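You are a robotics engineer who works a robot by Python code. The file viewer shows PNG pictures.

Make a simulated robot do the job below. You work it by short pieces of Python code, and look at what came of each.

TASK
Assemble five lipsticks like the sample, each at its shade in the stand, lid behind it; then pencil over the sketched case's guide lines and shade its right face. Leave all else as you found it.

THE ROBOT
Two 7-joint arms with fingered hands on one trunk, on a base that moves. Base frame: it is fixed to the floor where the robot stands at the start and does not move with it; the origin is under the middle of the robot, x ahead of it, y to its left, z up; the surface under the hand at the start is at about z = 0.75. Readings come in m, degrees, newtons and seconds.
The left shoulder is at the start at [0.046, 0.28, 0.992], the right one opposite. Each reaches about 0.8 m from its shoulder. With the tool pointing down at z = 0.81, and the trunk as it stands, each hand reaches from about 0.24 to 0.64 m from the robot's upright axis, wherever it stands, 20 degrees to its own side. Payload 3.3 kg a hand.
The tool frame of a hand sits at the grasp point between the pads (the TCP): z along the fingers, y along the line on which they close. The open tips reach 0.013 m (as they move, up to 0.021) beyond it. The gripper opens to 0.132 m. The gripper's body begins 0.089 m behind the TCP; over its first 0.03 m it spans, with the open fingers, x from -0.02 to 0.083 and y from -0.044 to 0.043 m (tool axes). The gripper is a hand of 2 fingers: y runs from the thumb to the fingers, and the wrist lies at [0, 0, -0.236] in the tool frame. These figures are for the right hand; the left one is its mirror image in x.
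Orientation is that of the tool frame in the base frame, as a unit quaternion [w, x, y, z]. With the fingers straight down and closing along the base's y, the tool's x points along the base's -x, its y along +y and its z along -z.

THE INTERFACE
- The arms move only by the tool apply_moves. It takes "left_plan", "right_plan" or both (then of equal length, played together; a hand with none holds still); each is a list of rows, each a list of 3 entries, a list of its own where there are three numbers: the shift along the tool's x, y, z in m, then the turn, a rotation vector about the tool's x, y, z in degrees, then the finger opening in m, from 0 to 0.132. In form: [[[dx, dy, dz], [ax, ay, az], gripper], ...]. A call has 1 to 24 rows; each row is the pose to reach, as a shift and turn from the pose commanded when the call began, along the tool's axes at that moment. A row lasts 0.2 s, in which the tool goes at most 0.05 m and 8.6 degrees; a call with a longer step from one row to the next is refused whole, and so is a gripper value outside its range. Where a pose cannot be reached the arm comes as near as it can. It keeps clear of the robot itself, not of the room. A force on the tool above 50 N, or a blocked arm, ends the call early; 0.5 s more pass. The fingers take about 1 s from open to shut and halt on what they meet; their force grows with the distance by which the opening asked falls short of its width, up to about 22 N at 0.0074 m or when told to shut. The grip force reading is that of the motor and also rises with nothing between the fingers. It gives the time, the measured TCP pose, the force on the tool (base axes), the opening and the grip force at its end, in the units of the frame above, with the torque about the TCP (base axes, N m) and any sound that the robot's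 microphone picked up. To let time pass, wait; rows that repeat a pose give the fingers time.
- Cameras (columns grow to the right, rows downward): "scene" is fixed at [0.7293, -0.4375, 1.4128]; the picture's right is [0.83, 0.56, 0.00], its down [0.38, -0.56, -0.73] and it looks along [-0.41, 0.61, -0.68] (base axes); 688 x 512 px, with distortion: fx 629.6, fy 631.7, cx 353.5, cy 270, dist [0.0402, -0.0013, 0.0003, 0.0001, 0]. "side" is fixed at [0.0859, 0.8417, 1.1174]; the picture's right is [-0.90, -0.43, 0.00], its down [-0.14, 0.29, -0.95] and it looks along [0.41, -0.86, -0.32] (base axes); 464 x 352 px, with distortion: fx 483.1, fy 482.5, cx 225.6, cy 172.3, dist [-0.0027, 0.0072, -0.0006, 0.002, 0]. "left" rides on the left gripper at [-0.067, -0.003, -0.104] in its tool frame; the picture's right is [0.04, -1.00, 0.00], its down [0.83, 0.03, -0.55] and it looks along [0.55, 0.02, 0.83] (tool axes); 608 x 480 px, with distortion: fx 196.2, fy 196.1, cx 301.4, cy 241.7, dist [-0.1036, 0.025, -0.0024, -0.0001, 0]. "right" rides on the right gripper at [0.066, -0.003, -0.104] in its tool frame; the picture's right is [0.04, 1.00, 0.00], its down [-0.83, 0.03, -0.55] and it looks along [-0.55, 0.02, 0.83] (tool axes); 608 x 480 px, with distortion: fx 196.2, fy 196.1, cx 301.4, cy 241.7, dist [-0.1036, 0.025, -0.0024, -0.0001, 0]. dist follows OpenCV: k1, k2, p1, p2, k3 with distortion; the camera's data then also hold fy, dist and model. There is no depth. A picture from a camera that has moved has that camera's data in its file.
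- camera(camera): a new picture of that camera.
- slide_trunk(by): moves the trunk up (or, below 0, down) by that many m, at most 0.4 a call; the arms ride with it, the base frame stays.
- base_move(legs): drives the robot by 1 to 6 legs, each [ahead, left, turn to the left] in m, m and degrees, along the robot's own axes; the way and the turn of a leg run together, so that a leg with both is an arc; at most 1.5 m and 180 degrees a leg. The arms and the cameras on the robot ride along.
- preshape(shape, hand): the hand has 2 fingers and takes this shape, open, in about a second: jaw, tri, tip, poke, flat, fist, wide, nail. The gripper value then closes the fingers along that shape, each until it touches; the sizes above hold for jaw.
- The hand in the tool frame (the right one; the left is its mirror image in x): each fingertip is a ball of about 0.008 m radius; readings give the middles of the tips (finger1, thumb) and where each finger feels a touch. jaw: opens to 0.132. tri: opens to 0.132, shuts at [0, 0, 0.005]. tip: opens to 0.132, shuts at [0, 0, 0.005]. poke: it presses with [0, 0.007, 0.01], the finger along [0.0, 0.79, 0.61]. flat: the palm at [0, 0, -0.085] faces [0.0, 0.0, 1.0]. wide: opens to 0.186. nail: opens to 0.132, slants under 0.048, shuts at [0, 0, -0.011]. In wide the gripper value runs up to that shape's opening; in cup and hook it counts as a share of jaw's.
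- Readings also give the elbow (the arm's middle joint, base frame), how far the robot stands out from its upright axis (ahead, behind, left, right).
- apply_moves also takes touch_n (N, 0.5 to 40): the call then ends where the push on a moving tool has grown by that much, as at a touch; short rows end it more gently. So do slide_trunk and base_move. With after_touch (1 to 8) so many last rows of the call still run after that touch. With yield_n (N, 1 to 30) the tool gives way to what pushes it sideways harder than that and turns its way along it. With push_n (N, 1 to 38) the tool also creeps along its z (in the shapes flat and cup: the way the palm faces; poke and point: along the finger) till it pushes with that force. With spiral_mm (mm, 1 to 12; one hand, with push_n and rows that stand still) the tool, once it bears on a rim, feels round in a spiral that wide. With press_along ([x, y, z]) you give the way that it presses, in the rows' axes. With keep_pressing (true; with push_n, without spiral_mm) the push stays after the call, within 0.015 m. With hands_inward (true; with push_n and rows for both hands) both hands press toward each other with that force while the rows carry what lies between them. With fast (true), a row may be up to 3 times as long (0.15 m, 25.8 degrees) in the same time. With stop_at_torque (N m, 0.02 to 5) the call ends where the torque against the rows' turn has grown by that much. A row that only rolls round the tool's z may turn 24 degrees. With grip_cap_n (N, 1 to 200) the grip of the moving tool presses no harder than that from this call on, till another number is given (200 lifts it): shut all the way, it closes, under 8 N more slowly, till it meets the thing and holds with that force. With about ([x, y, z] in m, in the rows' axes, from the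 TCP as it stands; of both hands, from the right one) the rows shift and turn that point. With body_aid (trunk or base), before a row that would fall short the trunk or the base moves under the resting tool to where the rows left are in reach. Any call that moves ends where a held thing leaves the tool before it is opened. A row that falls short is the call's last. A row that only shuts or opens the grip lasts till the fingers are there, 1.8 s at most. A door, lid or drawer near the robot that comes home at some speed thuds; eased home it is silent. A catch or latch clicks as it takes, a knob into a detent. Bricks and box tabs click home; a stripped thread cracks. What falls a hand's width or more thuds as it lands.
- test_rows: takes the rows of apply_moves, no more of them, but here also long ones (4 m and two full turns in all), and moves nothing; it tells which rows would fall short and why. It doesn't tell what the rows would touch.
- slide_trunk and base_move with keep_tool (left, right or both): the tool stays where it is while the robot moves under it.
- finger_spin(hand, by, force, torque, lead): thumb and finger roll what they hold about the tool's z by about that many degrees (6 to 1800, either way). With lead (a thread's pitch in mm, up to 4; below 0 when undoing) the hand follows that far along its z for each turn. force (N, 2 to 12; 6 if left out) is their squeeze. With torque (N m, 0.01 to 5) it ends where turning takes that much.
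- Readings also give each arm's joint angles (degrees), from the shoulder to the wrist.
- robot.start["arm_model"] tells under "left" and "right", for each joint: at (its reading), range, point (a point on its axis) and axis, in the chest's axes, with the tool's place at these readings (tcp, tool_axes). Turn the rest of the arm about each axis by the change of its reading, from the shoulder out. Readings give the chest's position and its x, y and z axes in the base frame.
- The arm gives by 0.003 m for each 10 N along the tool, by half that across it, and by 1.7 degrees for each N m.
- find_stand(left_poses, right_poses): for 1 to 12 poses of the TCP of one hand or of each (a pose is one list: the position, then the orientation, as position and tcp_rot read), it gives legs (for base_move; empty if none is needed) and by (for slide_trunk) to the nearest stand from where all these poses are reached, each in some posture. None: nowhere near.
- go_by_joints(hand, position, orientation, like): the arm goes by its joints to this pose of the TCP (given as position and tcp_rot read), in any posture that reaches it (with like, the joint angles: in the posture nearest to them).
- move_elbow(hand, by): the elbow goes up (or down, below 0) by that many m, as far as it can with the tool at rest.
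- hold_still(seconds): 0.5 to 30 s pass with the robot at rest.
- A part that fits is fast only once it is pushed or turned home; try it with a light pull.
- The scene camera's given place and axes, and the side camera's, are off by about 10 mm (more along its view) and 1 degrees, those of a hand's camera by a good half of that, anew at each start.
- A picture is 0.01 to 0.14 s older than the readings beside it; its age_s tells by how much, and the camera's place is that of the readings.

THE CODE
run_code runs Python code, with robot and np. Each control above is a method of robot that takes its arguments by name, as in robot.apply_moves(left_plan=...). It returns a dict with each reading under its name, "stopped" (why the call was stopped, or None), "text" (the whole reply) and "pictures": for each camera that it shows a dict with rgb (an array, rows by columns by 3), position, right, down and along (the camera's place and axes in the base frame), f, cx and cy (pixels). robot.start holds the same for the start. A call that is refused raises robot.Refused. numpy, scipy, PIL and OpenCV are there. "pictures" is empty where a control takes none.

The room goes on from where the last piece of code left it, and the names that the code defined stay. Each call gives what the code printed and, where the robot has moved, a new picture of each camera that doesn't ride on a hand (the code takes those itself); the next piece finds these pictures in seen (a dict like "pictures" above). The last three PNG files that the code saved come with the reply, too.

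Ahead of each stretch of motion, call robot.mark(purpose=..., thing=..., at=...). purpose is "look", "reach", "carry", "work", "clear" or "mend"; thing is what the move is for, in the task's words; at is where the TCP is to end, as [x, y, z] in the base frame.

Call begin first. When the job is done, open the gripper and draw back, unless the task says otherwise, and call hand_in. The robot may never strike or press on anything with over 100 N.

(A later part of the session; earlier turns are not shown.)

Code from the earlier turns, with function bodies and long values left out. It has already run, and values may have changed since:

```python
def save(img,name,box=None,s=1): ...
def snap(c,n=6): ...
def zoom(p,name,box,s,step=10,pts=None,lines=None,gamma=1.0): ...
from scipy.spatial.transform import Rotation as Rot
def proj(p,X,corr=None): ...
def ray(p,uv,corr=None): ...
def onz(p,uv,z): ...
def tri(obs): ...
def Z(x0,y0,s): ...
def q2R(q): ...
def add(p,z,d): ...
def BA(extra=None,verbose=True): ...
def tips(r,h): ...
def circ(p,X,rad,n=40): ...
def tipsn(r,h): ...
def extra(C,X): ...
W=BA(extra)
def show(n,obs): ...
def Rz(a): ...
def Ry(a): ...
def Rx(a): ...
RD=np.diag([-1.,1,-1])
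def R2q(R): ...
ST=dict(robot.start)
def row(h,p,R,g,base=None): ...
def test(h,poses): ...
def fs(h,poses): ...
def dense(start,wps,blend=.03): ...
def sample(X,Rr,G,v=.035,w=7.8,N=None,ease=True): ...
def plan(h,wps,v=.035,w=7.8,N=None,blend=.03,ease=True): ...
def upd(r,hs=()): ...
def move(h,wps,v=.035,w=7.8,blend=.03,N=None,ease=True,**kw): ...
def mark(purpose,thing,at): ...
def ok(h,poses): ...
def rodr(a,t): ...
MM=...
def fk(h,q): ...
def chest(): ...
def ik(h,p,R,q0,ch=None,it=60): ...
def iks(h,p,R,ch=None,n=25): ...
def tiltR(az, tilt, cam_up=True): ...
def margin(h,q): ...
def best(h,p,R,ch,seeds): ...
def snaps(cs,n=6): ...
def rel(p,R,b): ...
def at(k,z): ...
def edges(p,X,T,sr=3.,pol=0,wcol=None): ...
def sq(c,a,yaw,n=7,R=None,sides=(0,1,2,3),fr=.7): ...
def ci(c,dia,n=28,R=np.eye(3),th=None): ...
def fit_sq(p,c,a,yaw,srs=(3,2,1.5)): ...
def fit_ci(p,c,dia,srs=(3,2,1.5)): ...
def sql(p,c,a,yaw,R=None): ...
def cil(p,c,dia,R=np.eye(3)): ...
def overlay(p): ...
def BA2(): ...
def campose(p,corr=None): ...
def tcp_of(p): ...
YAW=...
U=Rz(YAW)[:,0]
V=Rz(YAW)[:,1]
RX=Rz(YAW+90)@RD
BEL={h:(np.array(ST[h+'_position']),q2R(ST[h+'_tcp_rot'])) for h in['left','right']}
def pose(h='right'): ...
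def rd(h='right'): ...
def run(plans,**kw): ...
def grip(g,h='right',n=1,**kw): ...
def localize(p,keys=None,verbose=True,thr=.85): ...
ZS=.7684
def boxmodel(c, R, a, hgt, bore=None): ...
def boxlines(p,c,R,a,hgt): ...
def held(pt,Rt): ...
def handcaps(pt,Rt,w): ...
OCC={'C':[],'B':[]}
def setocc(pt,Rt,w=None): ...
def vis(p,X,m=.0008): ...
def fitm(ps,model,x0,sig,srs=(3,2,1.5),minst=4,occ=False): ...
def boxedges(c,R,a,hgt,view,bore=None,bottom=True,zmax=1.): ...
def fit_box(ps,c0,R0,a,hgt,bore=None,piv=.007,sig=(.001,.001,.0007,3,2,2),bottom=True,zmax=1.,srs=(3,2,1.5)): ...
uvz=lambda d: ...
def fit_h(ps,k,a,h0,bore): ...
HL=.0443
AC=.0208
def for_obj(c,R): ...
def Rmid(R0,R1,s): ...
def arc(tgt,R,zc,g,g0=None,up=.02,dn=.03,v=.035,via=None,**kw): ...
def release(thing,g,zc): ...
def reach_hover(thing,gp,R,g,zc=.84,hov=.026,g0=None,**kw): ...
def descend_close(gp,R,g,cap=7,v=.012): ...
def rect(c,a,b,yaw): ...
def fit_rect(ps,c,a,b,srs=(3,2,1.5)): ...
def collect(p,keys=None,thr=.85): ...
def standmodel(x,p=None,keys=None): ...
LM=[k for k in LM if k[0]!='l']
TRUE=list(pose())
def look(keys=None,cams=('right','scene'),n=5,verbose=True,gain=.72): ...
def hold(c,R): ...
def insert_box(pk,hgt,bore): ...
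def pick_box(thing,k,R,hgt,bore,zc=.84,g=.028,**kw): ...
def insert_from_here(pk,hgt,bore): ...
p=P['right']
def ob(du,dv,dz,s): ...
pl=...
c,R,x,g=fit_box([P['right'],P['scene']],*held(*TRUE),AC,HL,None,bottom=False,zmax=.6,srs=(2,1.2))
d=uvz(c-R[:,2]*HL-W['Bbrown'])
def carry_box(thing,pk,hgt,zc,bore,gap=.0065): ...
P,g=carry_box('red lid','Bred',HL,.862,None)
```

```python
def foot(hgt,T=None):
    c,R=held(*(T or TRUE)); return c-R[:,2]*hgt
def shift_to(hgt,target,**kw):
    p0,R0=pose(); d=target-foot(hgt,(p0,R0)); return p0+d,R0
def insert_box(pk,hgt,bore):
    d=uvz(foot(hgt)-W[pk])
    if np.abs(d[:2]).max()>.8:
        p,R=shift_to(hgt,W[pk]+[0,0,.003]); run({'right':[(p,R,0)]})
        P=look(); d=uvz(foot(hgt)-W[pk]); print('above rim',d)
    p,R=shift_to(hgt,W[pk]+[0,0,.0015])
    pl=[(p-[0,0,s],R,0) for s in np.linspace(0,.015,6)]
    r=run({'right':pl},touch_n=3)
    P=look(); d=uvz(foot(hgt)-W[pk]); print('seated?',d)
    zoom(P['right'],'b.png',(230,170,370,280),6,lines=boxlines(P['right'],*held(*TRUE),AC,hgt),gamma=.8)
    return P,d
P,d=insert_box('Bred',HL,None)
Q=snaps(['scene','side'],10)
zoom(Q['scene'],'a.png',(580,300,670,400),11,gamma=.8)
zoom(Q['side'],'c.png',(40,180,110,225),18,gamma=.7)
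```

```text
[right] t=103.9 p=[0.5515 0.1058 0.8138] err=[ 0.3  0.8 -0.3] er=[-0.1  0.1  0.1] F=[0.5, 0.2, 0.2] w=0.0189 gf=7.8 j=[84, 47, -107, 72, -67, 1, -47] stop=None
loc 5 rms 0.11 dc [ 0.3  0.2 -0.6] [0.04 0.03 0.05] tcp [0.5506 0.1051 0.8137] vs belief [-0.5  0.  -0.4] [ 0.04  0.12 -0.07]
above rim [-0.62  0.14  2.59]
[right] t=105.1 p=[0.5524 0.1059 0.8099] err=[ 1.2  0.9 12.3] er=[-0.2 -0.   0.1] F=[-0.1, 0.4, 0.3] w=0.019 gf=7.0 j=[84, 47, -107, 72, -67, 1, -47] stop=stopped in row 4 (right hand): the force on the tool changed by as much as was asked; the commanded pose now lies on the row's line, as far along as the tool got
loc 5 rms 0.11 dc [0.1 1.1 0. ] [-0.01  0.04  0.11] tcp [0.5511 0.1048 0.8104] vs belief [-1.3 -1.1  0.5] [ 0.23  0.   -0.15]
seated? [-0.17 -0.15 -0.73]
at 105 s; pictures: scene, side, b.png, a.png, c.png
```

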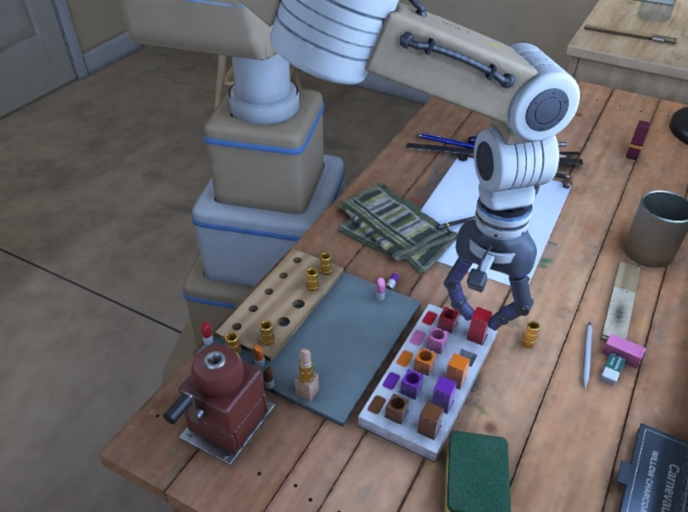

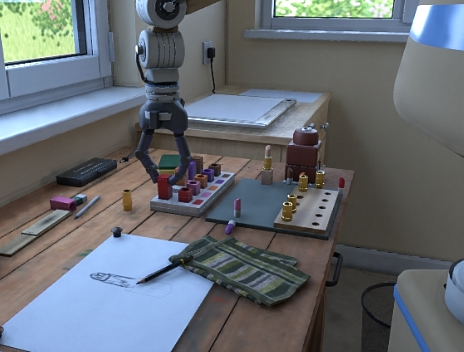

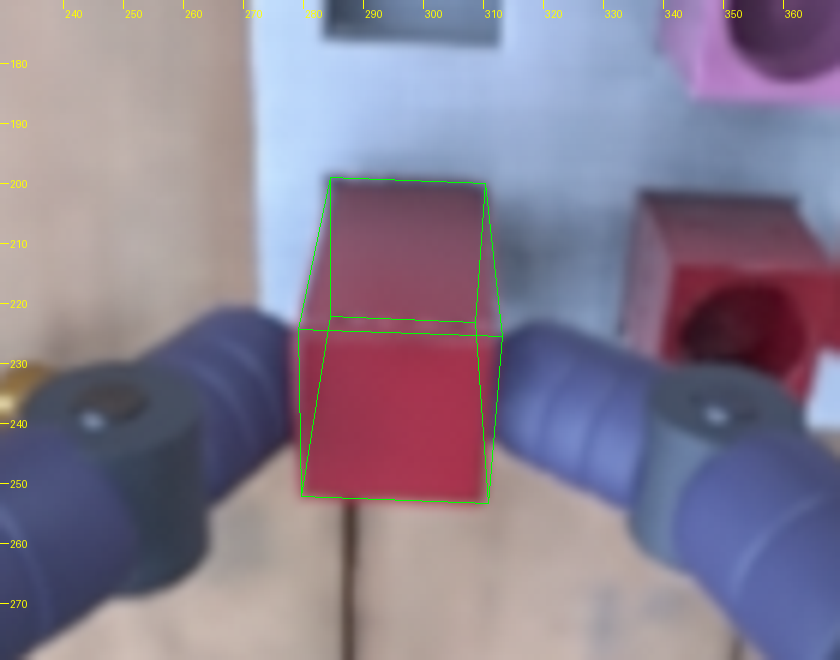

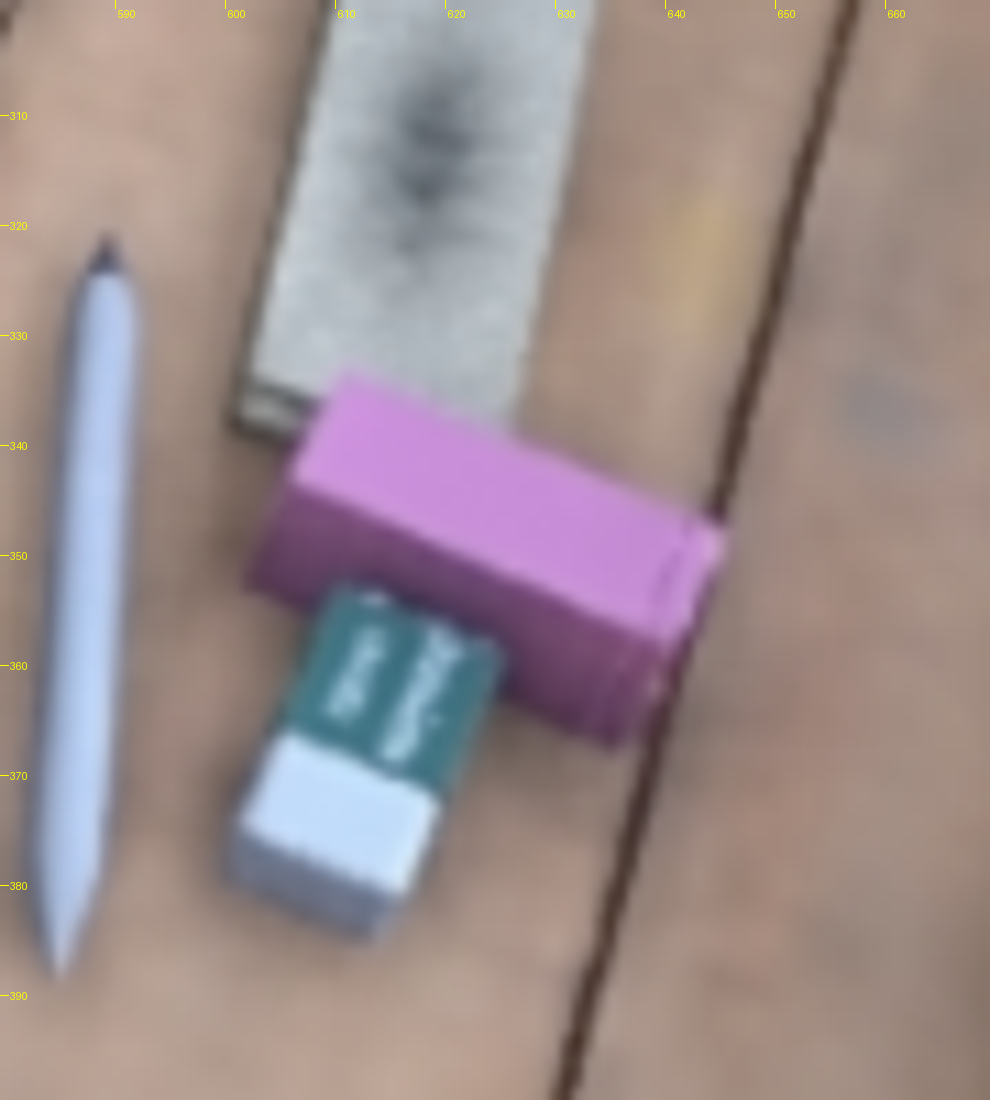

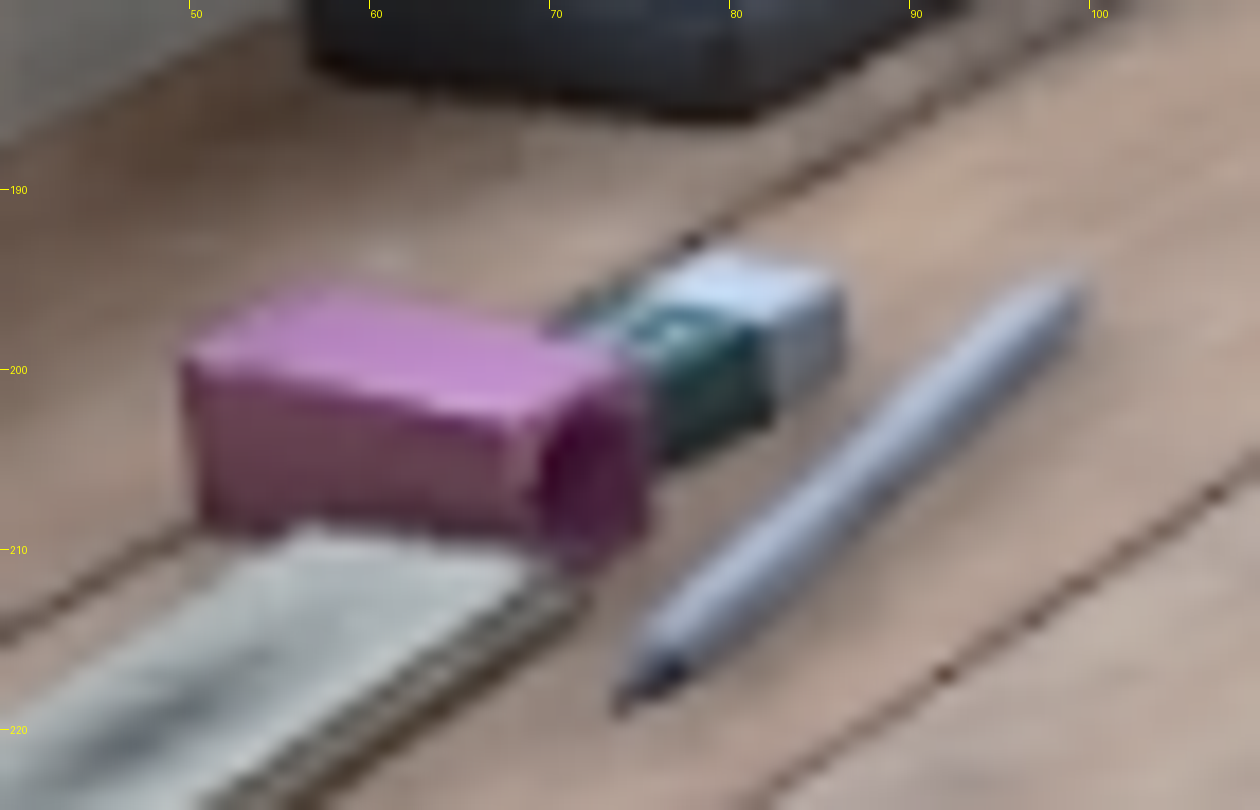

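```python
P=look(cams=('right','scene','side'),n=10); p=P['right']
c,R,x,g=fit_box([P['right'],P['scene']],*held(*TRUE),AC,HL,None,bottom=False,zmax=.95,srs=(1.5,1.2),sig=(.0007,.0005,.0002,1,2,2))
print((x[:3]*1000).round(2),x[3:6].round(2),x[6],g,np.degrees(Rot.from_matrix(Rz(-YAW)@R).as_rotvec()),uvz(c-R[:,2]*HL-W['Bred']))
for v in range(195,206): print(v,p['f32'][v,290:304].mean(0).round(0),uvz(onz(p,(297,v),ZS)-W['Bred']))
for u in list(range(280,289))+list(range(306,316)): print(u,p['f32'][201:204,u].mean(0).round(0),uvz(onz(p,(u,202),ZS)-W['Bred']))
zoom(P['right'],'a.png',(265,185,325,235),16,gamma=.7)
zoom(P['scene'],'c.png',(458,300,500,350),18,gamma=.7,lines=[sql(P['scene'],W['Bred'],.0223,YAW)])
zoom(P['side'],'b.png',(145,168,185,208),20,gamma=.7,lines=[sql(P['side'],W['Bred'],.0223,YAW)])
print(ST['right_touch'],ST['right_ft_torque'])
```

```text
loc 5 rms 0.12 dc [0.1 1.1 0. ] [-0.01  0.04  0.11] tcp [0.5511 0.1048 0.8104] vs belief [-0.4 -0.3  0.2] [ 0.06 -0.   -0.04]
[0.3  0.2  0.03] [0.23 1.35 0.55] -0.00021589207126650995 0.9305555555555556 [0.4549 1.0793 0.7117] [-0.75  0.19 -0.68]
195 [127. 152. 194.] [  0.36 -14.6   -0.02]
196 [120. 144. 185.] [  0.33 -13.78  -0.02]
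197 [116. 139. 179.] [  0.3  -12.95  -0.02]
198 [111. 128. 164.] [  0.27 -12.12  -0.02]
199 [ 94. 100. 131.] [  0.25 -11.29  -0.02]
200 [74. 66. 90.] [  0.22 -10.45  -0.02]
201 [71. 50. 69.] [ 0.19 -9.61 -0.02]
202 [79. 50. 68.] [ 0.16 -8.76 -0.02]
203 [85. 52. 70.] [ 0.13 -7.91 -0.02]
204 [89. 53. 72.] [ 0.1  -7.05 -0.02]
205 [93. 55. 74.] [ 0.07 -6.19 -0.02]
280 [164. 198. 247.] [13.84 -8.15 -0.02]
281 [164. 197. 245.] [13.03 -8.19 -0.02]
282 [160. 189. 235.] [12.22 -8.22 -0.02]
283 [140. 160. 200.] [11.42 -8.26 -0.02]
284 [110. 114. 148.] [10.61 -8.29 -0.02]
285 [ 89.  76. 103.] [ 9.81 -8.33 -0.02]
286 [84. 59. 81.] [ 9.   -8.36 -0.02]
287 [86. 55. 77.] [ 8.2  -8.4  -0.02]
288 [85. 54. 74.] [ 7.39 -8.43 -0.02]
306 [74. 49. 67.] [-7.07 -9.1  -0.02]
307 [73. 49. 67.] [-7.87 -9.14 -0.02]
308 [71. 49. 68.] [-8.67 -9.17 -0.02]
309 [69. 51. 72.] [-9.47 -9.21 -0.02]
310 [72. 63. 86.] [-10.28  -9.25  -0.02]
311 [ 90.  92. 120.] [-11.08  -9.29  -0.02]
312 [106. 118. 150.] [-11.88  -9.33  -0.02]
313 [109. 127. 161.] [-12.69  -9.37  -0.02]
314 [109. 128. 163.] [-13.49  -9.41  -0.02]
315 [108. 128. 163.] [-14.29  -9.45  -0.02]
[[-0.0003, 0.0095, 0.0049], [-0.0002, -0.0113, 0.0031]] [0.02, -0.03, 0.0]
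at 105 s; pictures: a.png, c.png, b.png
```

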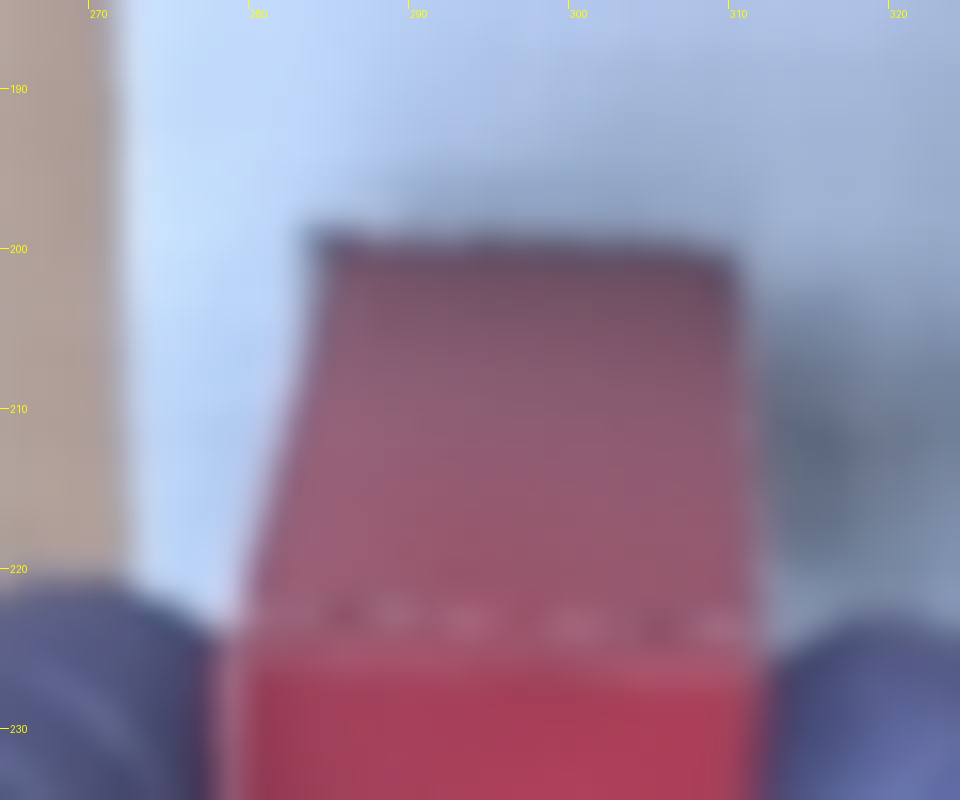

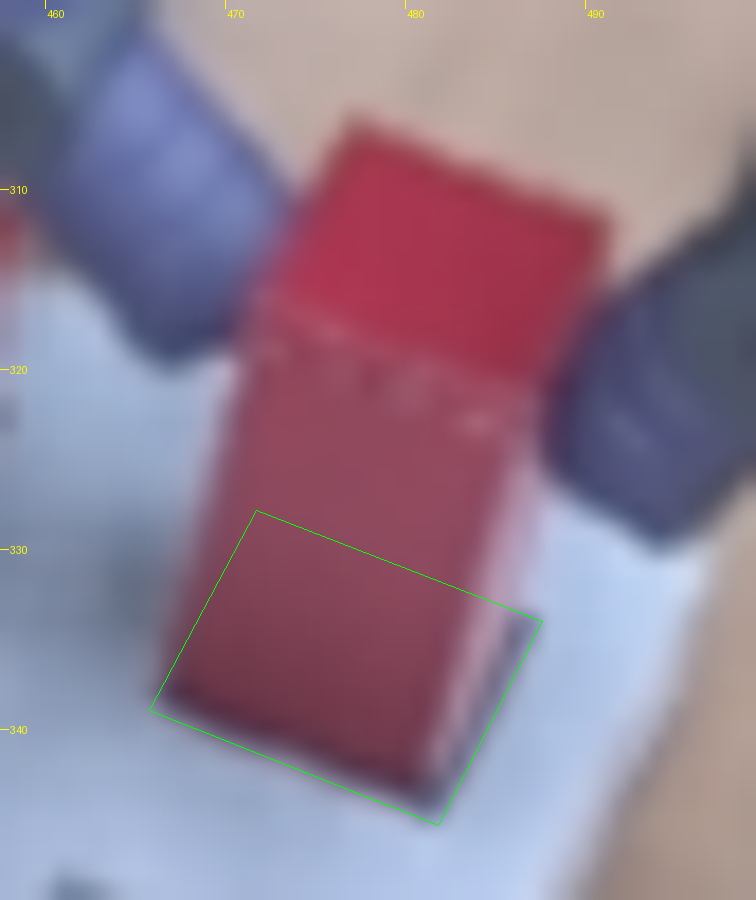

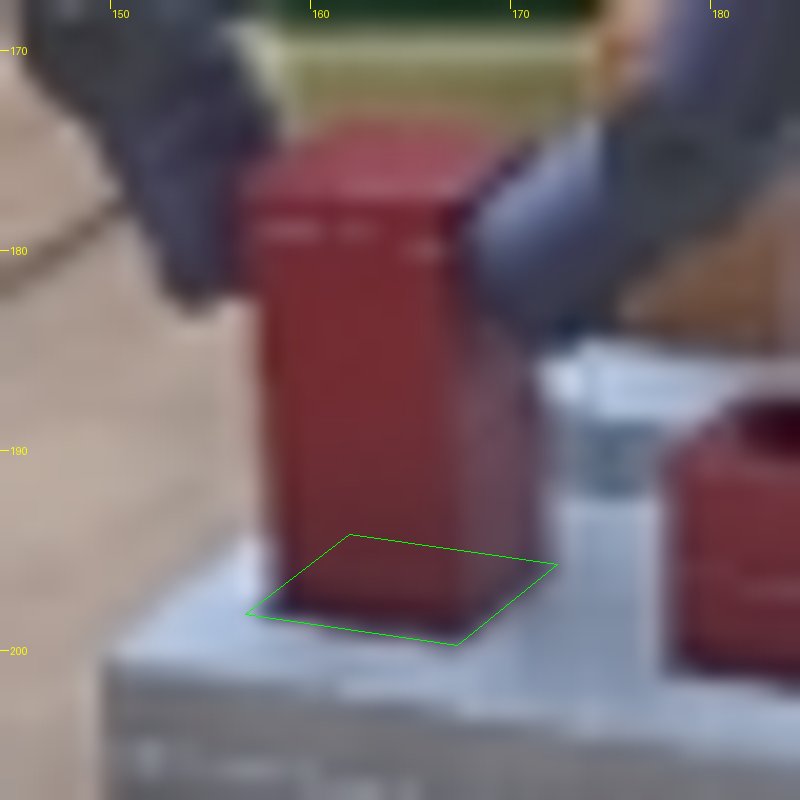

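```python
hold(c,R); BEL['right']=(TRUE[0].copy(),TRUE[1].copy()); p0,R0=pose()
pl=[(p0+U*.0012+[0,0,.0006],R0,0),(p0+U*.0013-[0,0,.0015],R0,0)]+[(p0+U*.0008-[0,0,s],R0,0) for s in(.0045,.0075,.0105,.0135)]
mark('mend','red lid',p0+U*.0008-[0,0,.01])
r=run({'right':pl},touch_n=3.5)
P=look(); d=uvz(foot(HL)-W['Bred']); print(d)
# pink lid and eraser
Rl=np.array([[0,0,1],[0,1,0],[-1,0,0.]])  # object z -> +x (closed end)
def fit_lying(ps,c0,az,sig=(.002,.002,.002,3)):
    def un(x): return c0+x[:3],Rz(az+x[3])@Rl
    def model(x,p):
        c,R=un(x); t=campose(p)[1]; X=[];T=[]
        cen=c-R[:,2]*HL/2; hs=np.array([AC/2,AC/2,HL/2]); cc,RR=un(np.zeros(4)); loc=RR.T@(t-(cc-RR[:,2]*HL/2))
        for ax in range(3):
            o=[i for i in range(3) if i!=ax]
            for s1 in(-1,1):
                for s2 in(-1,1):
                    if s1*loc[o[0]]>hs[o[0]]+.005 or s2*loc[o[1]]>hs[o[1]]+.005:
                        for f in np.linspace(-.8,.8,9 if ax==2 else 6):
                            q=np.zeros(3); q[ax]=f*hs[ax]; q[o[0]]=s1*hs[o[0]]; q[o[1]]=s2*hs[o[1]]; X.append(cen+R@q); T.append(R[:,ax])
        return np.array(X),np.array(T)
    x,g=fitm(ps,model,np.zeros(4),sig,occ=True); return (*un(x),x,g)
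c,R,x,g=fit_lying([Q['scene'],Q['side']],np.array([.739,.1995,.762]),2.5); print(c,R[:,2],x,g)
PL=(c,R)
zoom(Q['scene'],'a.png',(590,320,660,400),11,gamma=.8,lines=boxlines(Q['scene'],c,R,AC,HL))
zoom(Q['side'],'c.png',(40,180,110,225),14,gamma=.7,lines=boxlines(Q['side'],c,R,AC,HL))
z=Z(580,300,11); y=Z(40,180,18)
e1=show('eraser top near-right(-x,-y)',[(Q['scene'],z(240,825)),(Q['side'],y(842,283))])
e2=show('eraser top (+x,-y)',[(Q['scene'],z(402,897)),(Q['side'],y(735,245))])
print([onz(Q['scene'],z(*uv),(e1[2]+e2[2])/2) for uv in[(335,585),(505,645),(402,897),(240,825)]])
print('sand',[onz(Q['scene'],z(*uv),.757) for uv in[(245,375),(520,425),(592,10)]])
```

```text
[right] t=107.0 p=[0.5529 0.1042 0.801 ] err=[ 1.  -0.7  4.1] er=[-0.2 -0.   0.1] F=[0.0, 0.4, 1.7] w=0.0195 gf=6.8 j=[82, 46, -107, 70, -66, 1, -48] stop=stopped in row 6 (right hand): the force on the tool changed by as much as was asked; the commanded pose now lies on the row's line, as far along as the tool got
loc 4 rms 0.19 dc [-0.7 -0.1 -0.1] [-0.03  0.   -0.1 ] tcp [0.5522 0.1047 0.8007] vs belief [-0.7  0.5 -0.3] [ 0.25 -0.09 -0.1 ]
[  0.46  -0.09 -10.39]
[0.7399 0.2005 0.7625] [0.9998 0.0194 0.    ] [ 0.0009  0.001   0.0005 -1.3906] 0.8125
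eraser top near-right(-x,-y) [0.7077 0.1481 0.7593] [array([ 0.3, -0.1]), array([0.1, 0.1])]
eraser top (+x,-y) [0.7252 0.1466 0.7606] [array([-0.7,  0.1]), array([-0.4, -0.2])]
[array([0.7049, 0.1889, 0.76  ]), array([0.724 , 0.1916, 0.76  ]), array([0.7258, 0.1479, 0.76  ]), array([0.7075, 0.1472, 0.76  ])]
sand [array([0.685 , 0.2183, 0.757 ]), array([0.7149, 0.2299, 0.757 ]), array([0.7007, 0.3062, 0.757 ])]
at 107 s; pictures: scene, side, a.png, c.png
```

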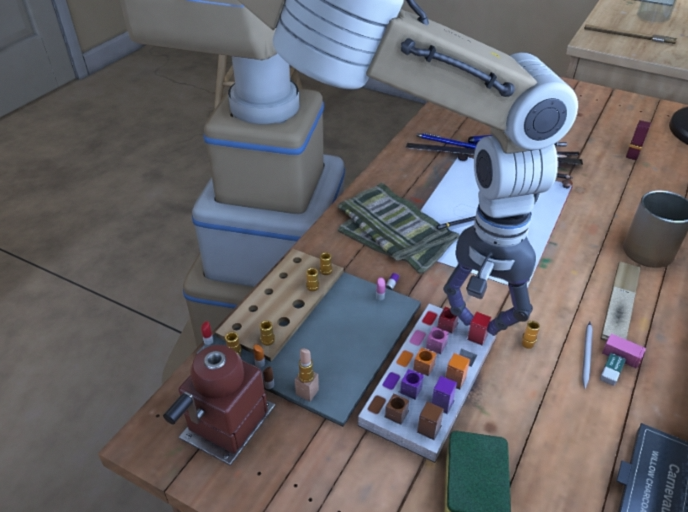

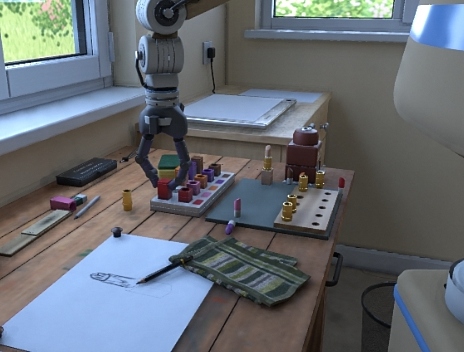

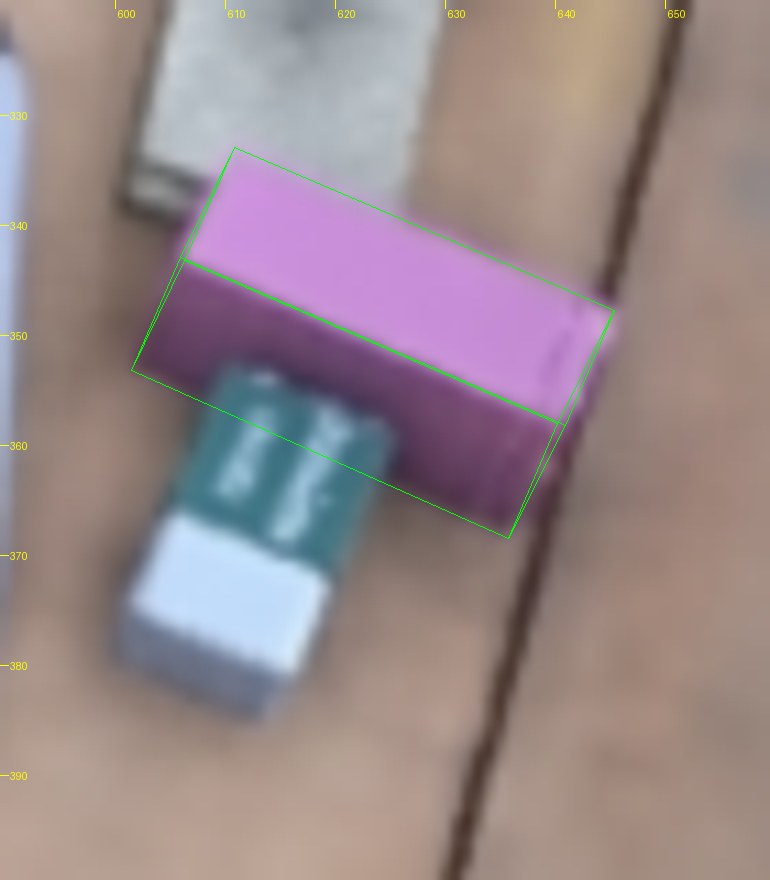

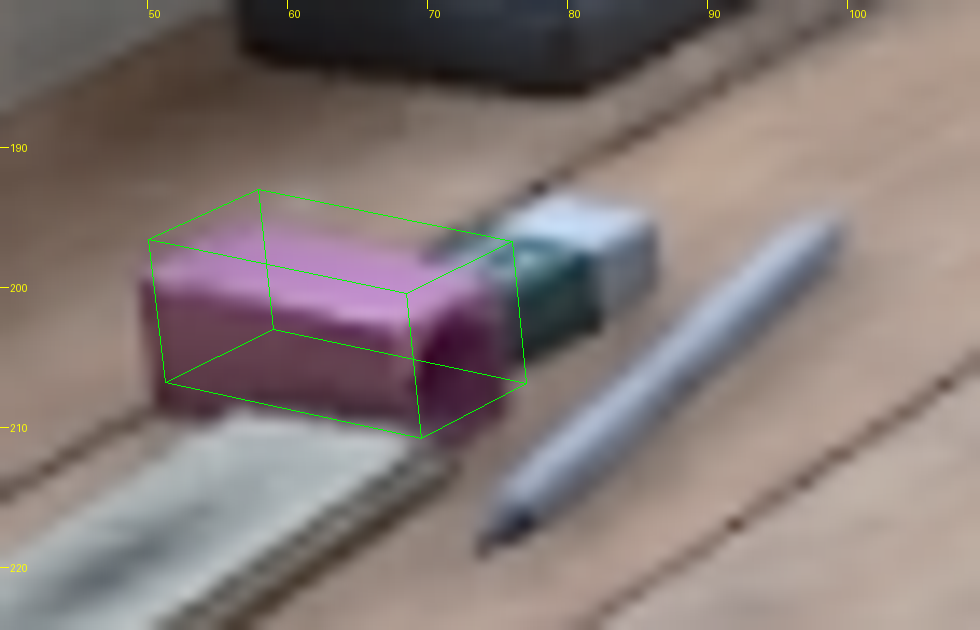

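```python
def Rt_(az,tilt): return Rz(az)@Ry(-tilt)@RD   # leans toward az (tilt>0), camera on the side opposite to az
def ballpose(b,R): return b-R[:,2]*.005
b1=np.array([.7335,.2004,.7655]); spot=np.array([.465,.182,.7655]); azs=YAW-90
for tl in[35,40,45]:
    R=Rt_(1.1,tl); print(tl,test('right',[(pose()[0]+[0,0,.05],RX),(ballpose(b1,R)+[-.02,0,.04],R),(ballpose(b1,R),R)]).split('\n')[0])
tl=38; R=Rt_(1.1,tl); Ra=Rt_(azs,tl)
for be in[50,60,70]:
    Rb=Rt_(azs,-be); Rc=Rt_(azs,90-be)
    seq=[(pose()[0]+[0,0,.05],RX),(ballpose(b1,R),R),(ballpose(b1,R)+[0,0,.05],R),(ballpose(spot,Ra)+[0,0,.04],Ra),(ballpose(spot,Ra),Ra),(ballpose(spot,Rb),Rb),(ballpose(spot,Rb)+[0,0,.06],Rb),(ballpose(at('Bpink',.86),Rc),Rc),(ballpose(at('Bpink',.795),Rc),Rc)]
    print(be,test('right',seq).split('\n')[0])
    q=np.array(ST['right_joint angles'])
    for p,Rr in seq:
        q,e,el=ik('right',p,Rr,q); print('   ',q.round(0),round(e,4),el.round(2))
```

```text
35 every row is in reach
40 every row is in reach
45 every row is in reach
50 right hand would fall short: row 6, 8, 9 (row 6: joint 3, 5 at its end (1 is at the shoulder); short by 0.005 m and 280.0 degrees; another posture of the arm reaches the last pose; with body_aid the robot looks for a place from which the rows are in reach)
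    [  88.   48. -106.   74.  -73.    3.  -47.] 0.0001 [ 0.4  -0.02  1.22]
    [ 63.  23. -86.  32. -28. -23.  18.] 0.0 [0.39 0.1  1.1 ]
    [ 67.  31. -84.  48. -37. -30.  24.] 0.0 [0.4  0.06 1.13]
    [  31.   14.  -45.   75.   11. -115.   35.] 0.0371 [0.29 0.11 0.99]
    [  31.   10.  -41.   69.    0. -115.   44.] 0.0046 [0.29 0.12 0.99]
    [  35.   -7.   75.   73.    0. -115.  -43.] 0.0028 [0.28 0.16 0.99]
    [  36.  -16.   75.   89.   -6. -115.  -35.] 0.0482 [0.26 0.19 0.99]
    [  36.   25.  -29.   74.    0. -115.   24.] 0.0192 [0.33 0.05 1.03]
    [  35.   23.  -33.   65.    1. -108.   28.] 0.0001 [0.32 0.06 1.02]
60 right hand would fall short: row 6, 8, 9 (row 6: joint 3, 5 at its end (1 is at the shoulder); short by 0.005 m and 281.0 degrees; another posture of the arm reaches the last pose; with body_aid the robot looks for a place from which the rows are in reach)
    [  88.   48. -106.   74.  -73.    3.  -47.] 0.0001 [ 0.4  -0.02  1.22]
    [ 63.  23. -86.  32. -28. -23.  18.] 0.0 [0.39 0.1  1.1 ]
    [ 67.  31. -84.  48. -37. -30.  24.] 0.0 [0.4  0.06 1.13]
    [  31.   14.  -45.   75.   11. -115.   35.] 0.0371 [0.29 0.11 0.99]
    [  31.   10.  -41.   69.    0. -115.   44.] 0.0046 [0.29 0.12 0.99]
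    [  37.    0.   84.   58.    0. -115.  -47.] 0.0055 [0.3  0.12 1.  ]
    [  54.   27.   62.    2.   84. -104. -119.] 0.0189 [0.38 0.02 1.09]
    [ 69.   1.  -0.   2.  84. -62. -61.] 0.0284 [0.39 0.19 1.15]
    [  43.   17.  -47.   46.   84. -108.  -46.] 0.0001 [0.34 0.1  1.04]
70 right hand would fall short: row 6, 8, 9 (row 6: joint 3, 5 at its end (1 is at the shoulder); short by 0.005 m and 282.0 degrees; another posture of the arm reaches the last pose; with body_aid the robot looks for a place from which the rows are in reach)
    [  88.   48. -106.   74.  -73.    3.  -47.] 0.0001 [ 0.4  -0.02  1.22]
    [ 63.  23. -86.  32. -28. -23.  18.] 0.0 [0.39 0.1  1.1 ]
    [ 67.  31. -84.  48. -37. -30.  24.] 0.0 [0.4  0.06 1.13]
    [  31.   14.  -45.   75.   11. -115.   35.] 0.0371 [0.29 0.11 0.99]
    [  31.   10.  -41.   69.    0. -115.   44.] 0.0046 [0.29 0.12 0.99]
    [  38.    8.   90.   42.    1. -114.  -51.] 0.0001 [0.31 0.08 1.  ]
    [  34.   27.  117.    2.  -83. -115.   30.] 0.0003 [ 0.3  -0.01  1.02]
    [  56.   18.   17.   33.  -84. -115.   78.] 0.0327 [0.39 0.09 1.1 ]
    [  39.   15.   19.   54.  -84. -111.   75.] 0.0001 [0.34 0.08 1.03]
at 107 s; pictures: scene, side
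```

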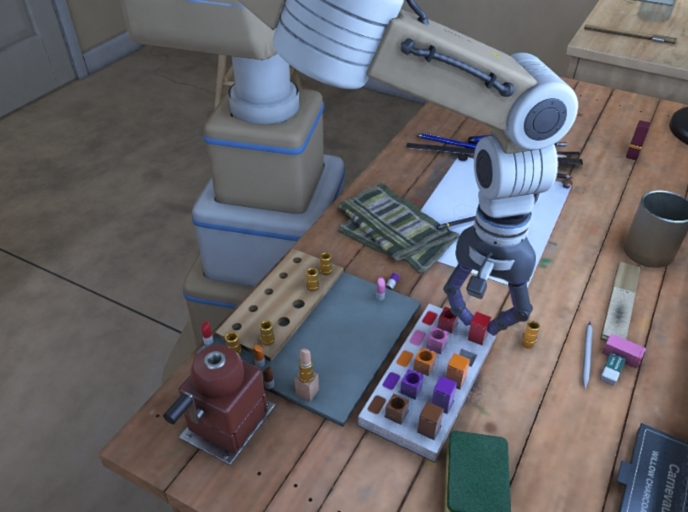

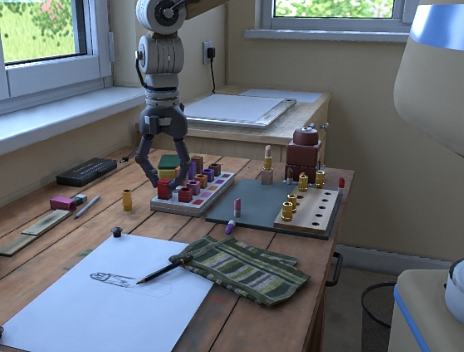

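```python
def test(h,poses):
    rows=[row(h,p,R,.05) for p,R in poses]; prev=np.zeros(3)
    for r_ in rows:
        v=np.array(r_[1]); n=np.linalg.norm(v)
        if n>1:
            v2=v*(n-360)/n
            if np.linalg.norm(v2-prev)<np.linalg.norm(v-prev): v=v2
        r_[1]=[float(a) for a in v]; prev=v
    return robot.test_rows(**{h+'_plan':rows})['text'].split('\n')[0]
def simpath(seq,q0=None,ch=None,show=True):
    q=np.array(ST['right_joint angles'] if q0 is None else q0); p0,R0=seq[0]; rg=MM['right']['rg']; worst=0
    for p1,R1 in seq[1:]:
        n=int(max(np.linalg.norm(p1-p0)/.02,np.degrees(Rot.from_matrix(R0.T@R1).magnitude())/5))+1; em=0
        for s in np.linspace(0,1,n+1)[1:]:
            pp,RR,pts,axs=fk('right',q); J=np.r_[np.cross(axs,pp-pts).T,.2*axs.T]; nv=np.linalg.svd(J)[2][-1]
            cost=lambda q:(np.exp(-np.minimum(q-rg[:,0],rg[:,1]-q)/12)).sum()
            q=min([q+nv*a for a in(-4,-2,0,2,4)],key=cost)
            q,e,el=ik('right',p0+(p1-p0)*s,Rmid(R0,R1,s),q,ch,it=15); em=max(em,e)
        if show: print('   ',q.round(0),round(em,4),el.round(2))
        worst=max(worst,em); p0,R0=p1,R1
    return worst
tl=35; R=Rt_(1.1,tl); Ra=Rt_(azs,tl)
for be in[60]:
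    Rb=Rt_(azs,-be); Rc=Rt_(azs,90-be)
    seq=[(pose()[0]+[0,0,.05],RX),(ballpose(b1,R),R),(ballpose(b1,R)+[0,0,.05],R),(ballpose(spot,Ra)+[0,0,.04],Ra),(ballpose(spot,Ra),Ra),(ballpose(spot,Rb),Rb),(ballpose(spot,Rb)+[0,0,.06],Rb),(ballpose(at('Bpink',.86),Rc),Rc),(ballpose(at('Bpink',.795),Rc),Rc)]
    print(be,test('right',seq)); simpath([pose()]+seq)
for tl in[25,30]:
    R=Rt_(1.1,tl); print(tl,test('right',[(pose()[0]+[0,0,.05],RX),(ballpose(b1,R)+[-.02,0,.04],R),(ballpose(b1,R),R)]))
```

```text
60 every row is in reach
    [  93.   47. -115.   75.  -68.    7.  -44.] 0.0003 [ 0.4  -0.01  1.23]
    [ 62.  20. -74.  23. -30. -23.   7.] 0.0002 [0.39 0.12 1.1 ]
    [ 62.  29. -64.  43. -39. -36.   8.] 0.0 [0.39 0.07 1.11]
    [  26.   13.  -31.   80.   -9. -115.   46.] 0.0351 [0.29 0.09 0.99]
    [  29.   11.  -38.   73.    0. -115.   43.] 0.0246 [0.29 0.11 0.99]
    [  37.    0.   84.   58.    0. -115.  -47.] 0.0055 [0.3  0.12 1.  ]
    [  54.   27.   62.    2.   84. -104. -119.] 0.0363 [0.38 0.02 1.1 ]
    [ 69.   1.  -0.   2.  84. -62. -61.] 0.053 [0.39 0.19 1.15]
    [ 69.   3.  58.   2.  81.  -4. -69.] 0.0246 [0.4  0.15 1.14]
25 right hand would fall short: row 3 (row 3: the arm is stretched; short by 0.016 m and 0.0 degrees; the last pose is in reach with the trunk moved by -0.15 m; with body_aid the robot looks for a place from which the rows are in reach)
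30 every row is in reach
at 107 s; pictures: scene, side
```

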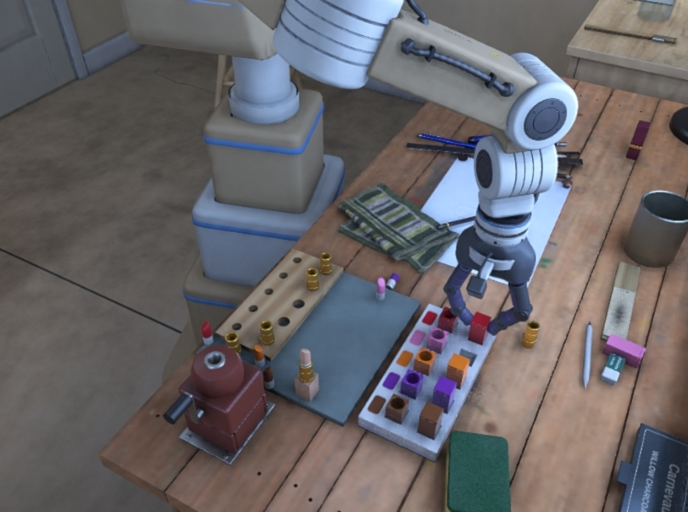

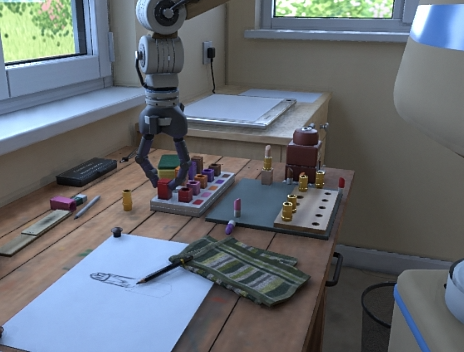

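```python
release('red lid',.027,.85)
R1=Rt_(1.1,35); gp=ballpose(b1,R1); pre=gp-R1[:,2]*.02+[0,0,.012]
p0,R0=pose()
wps=[(p0+[0,0,.052],R0,.027,.03),(np.array([.67,.18,.85]),Rmid(R0,R1,.9),.032,.05),(pre,R1,.032)]
pl=plan('right',wps); print(len(pl),test('right',[q[:2] for q in pl]))
mark('reach','pink lid',gp)
run({'right':pl})
P=snaps(['right','scene','side'],8)
pt,Rt=rd(); setocc(pt,Rt)
save(P['right']['rgb'],'r.png',None,2)
zoom(P['right'],'a.png',(220,150,400,290),6,lines=boxlines(P['right'],*PL,AC,HL),gamma=.8)
```

```text
[right] t=108.2 p=[0.5528 0.1041 0.8007] err=[ 0.4 -0.4 -0.1] er=[-0.2  0.1  0.1] F=[-0.7, -0.6, 0.5] w=0.0271 gf=0.1 j=[82, 46, -107, 70, -66, 1, -48] stop=None
17 every row is in reach
[right] t=112.5 p=[0.7193 0.2005 0.798 ] err=[0.1 0.4 0. ] er=[ 0.   0.1 -0. ] F=[0.0, -0.7, -0.1] w=0.032 gf=0.1 j=[68, 30, -89, 47, -38, -27, 28] stop=None
at 113 s; pictures: scene, side, r.png, a.png
```

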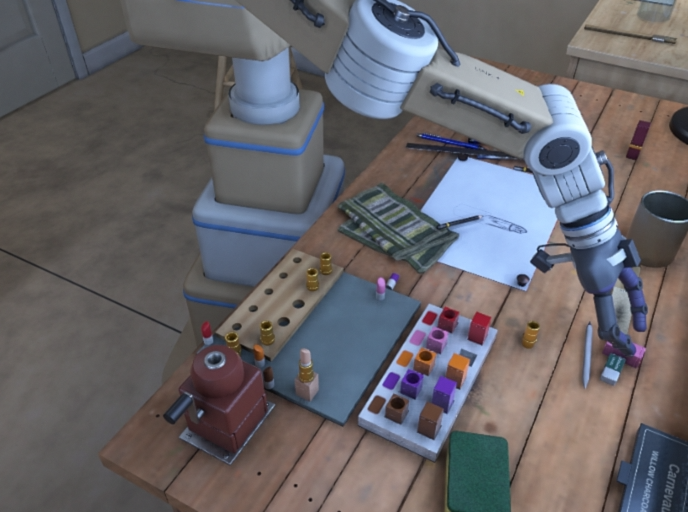

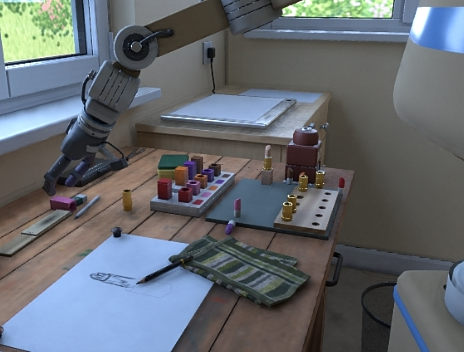

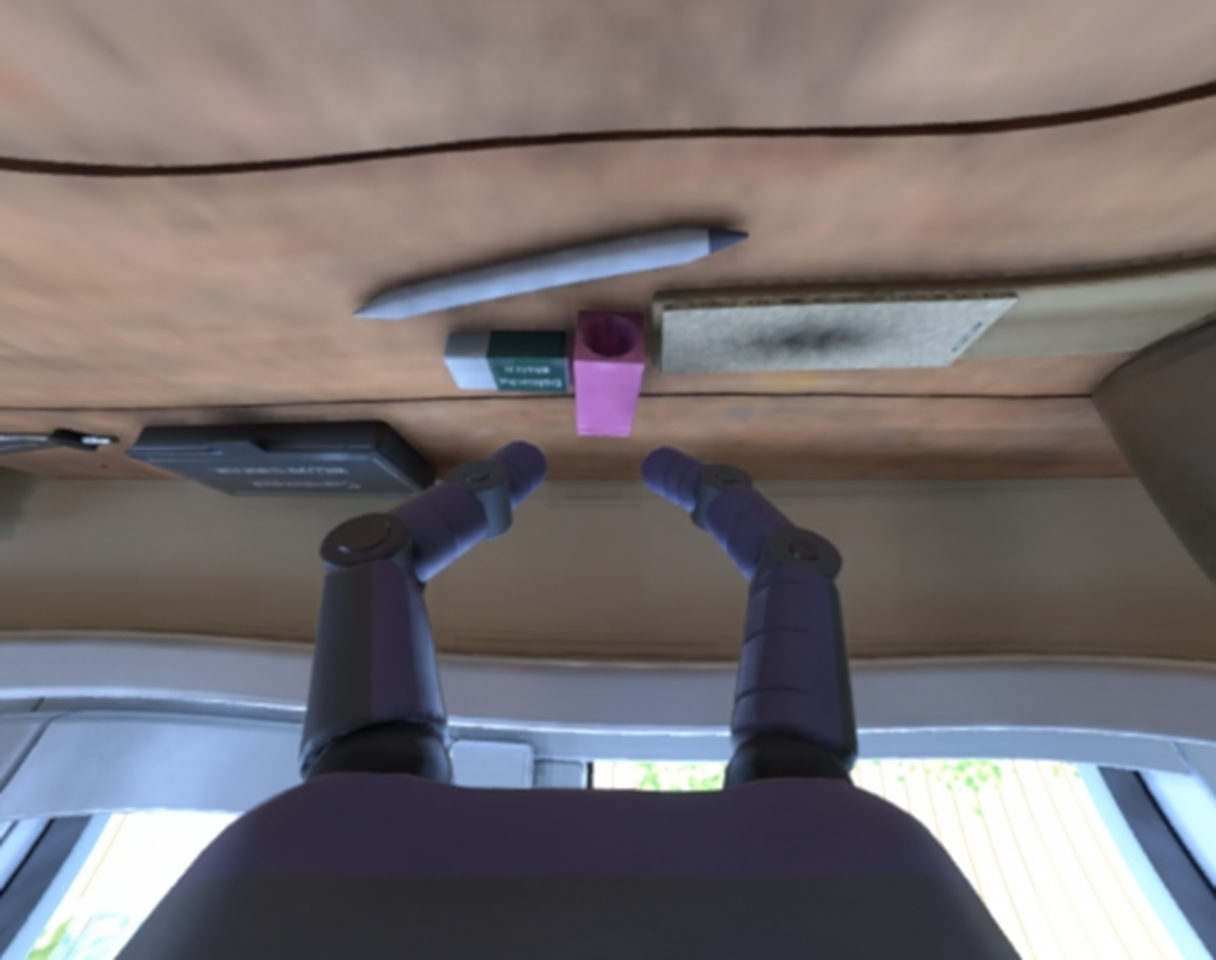

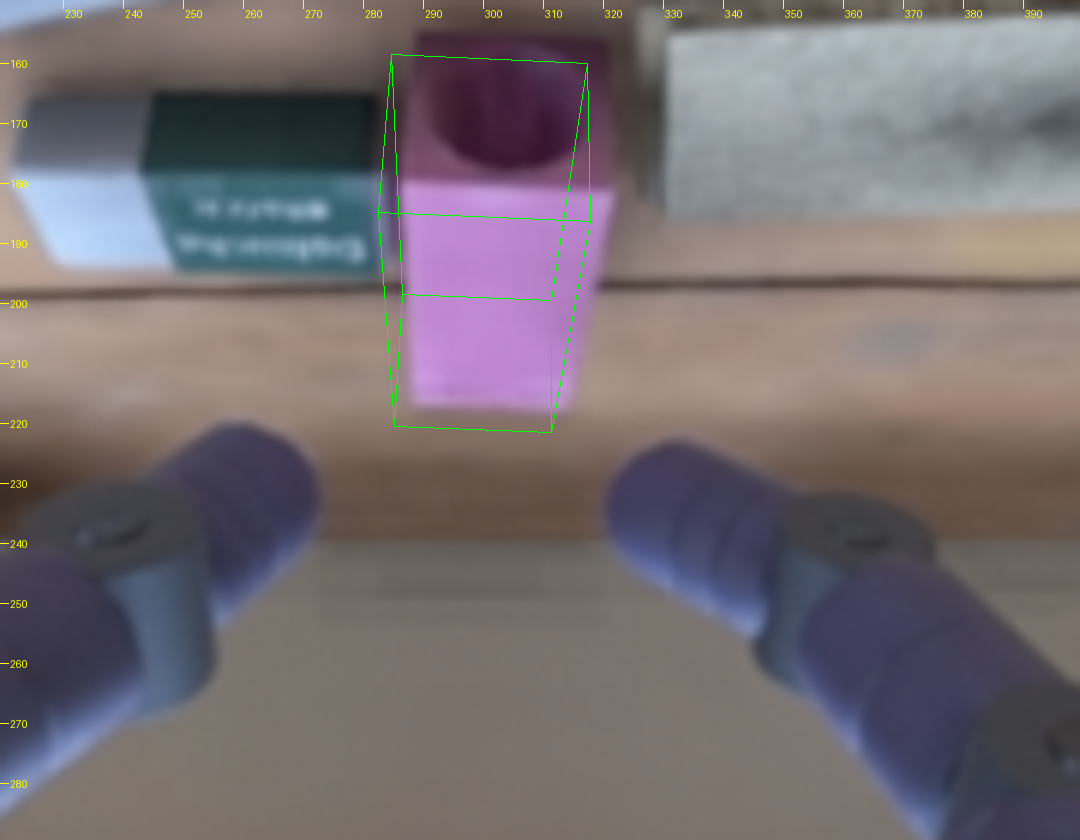

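```python
t,dd=ray(Q['scene'],proj(Q['scene'],PL[0])); c0=PL[0]+dd[0]*.004
OCC['C'],OCC['B']=[],[]
for ps in[[P['right'],Q['scene']],[P['right'],Q['scene'],Q['side']],[P['right']]]:
    c,R,x,g=fit_lying(ps,c0,1.1); print(c,np.degrees(np.arctan2(R[1,2],R[0,2])),g)
c,R,x,g=fit_lying([P['right'],Q['scene']],c0,1.1); PL=(c,R)
zoom(P['right'],'a.png',(210,140,400,260),6,lines=boxlines(P['right'],*PL,AC,HL),gamma=.8)
z=Z(580,300,11); y=Z(220,150,6)
show('eraser +x,+y top',[(Q['scene'],z(505,645)),(P['right'],y(372,280))])
show('eraser +x,-y top',[(Q['scene'],z(402,897)),(P['right'],y(55,265))])
show('eraser -x,-y top',[(Q['scene'],z(240,825)),(P['right'],y(8,168))])
show('stump tip',[(Q['scene'],z(107,237)),(P['right'],(748/2-.5,236/2-.5))])
```

```text
[0.7392 0.2028 0.7595] 1.289880012418257 0.9032258064516129
[0.7395 0.2028 0.759 ] 1.2659761700951953 0.9172413793103448
[0.7389 0.2026 0.7596] 1.1395705892623236 0.9583333333333334
eraser +x,+y top [0.7235 0.1877 0.7625] [array([-0.7,  0.5]), array([0.9, 1.2])]
eraser +x,-y top [0.7256 0.1473 0.7602] [array([-0.3,  0.1]), array([0.3, 0.4])]
eraser -x,-y top [0.7073 0.1469 0.7601] [array([-0.2,  0.1]), array([0.2, 0.3])]
stump tip [0.6629 0.234  0.7536] [array([-0.2,  0.1]), array([0.3, 0.6])]
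at 113 s; pictures: a.png
```

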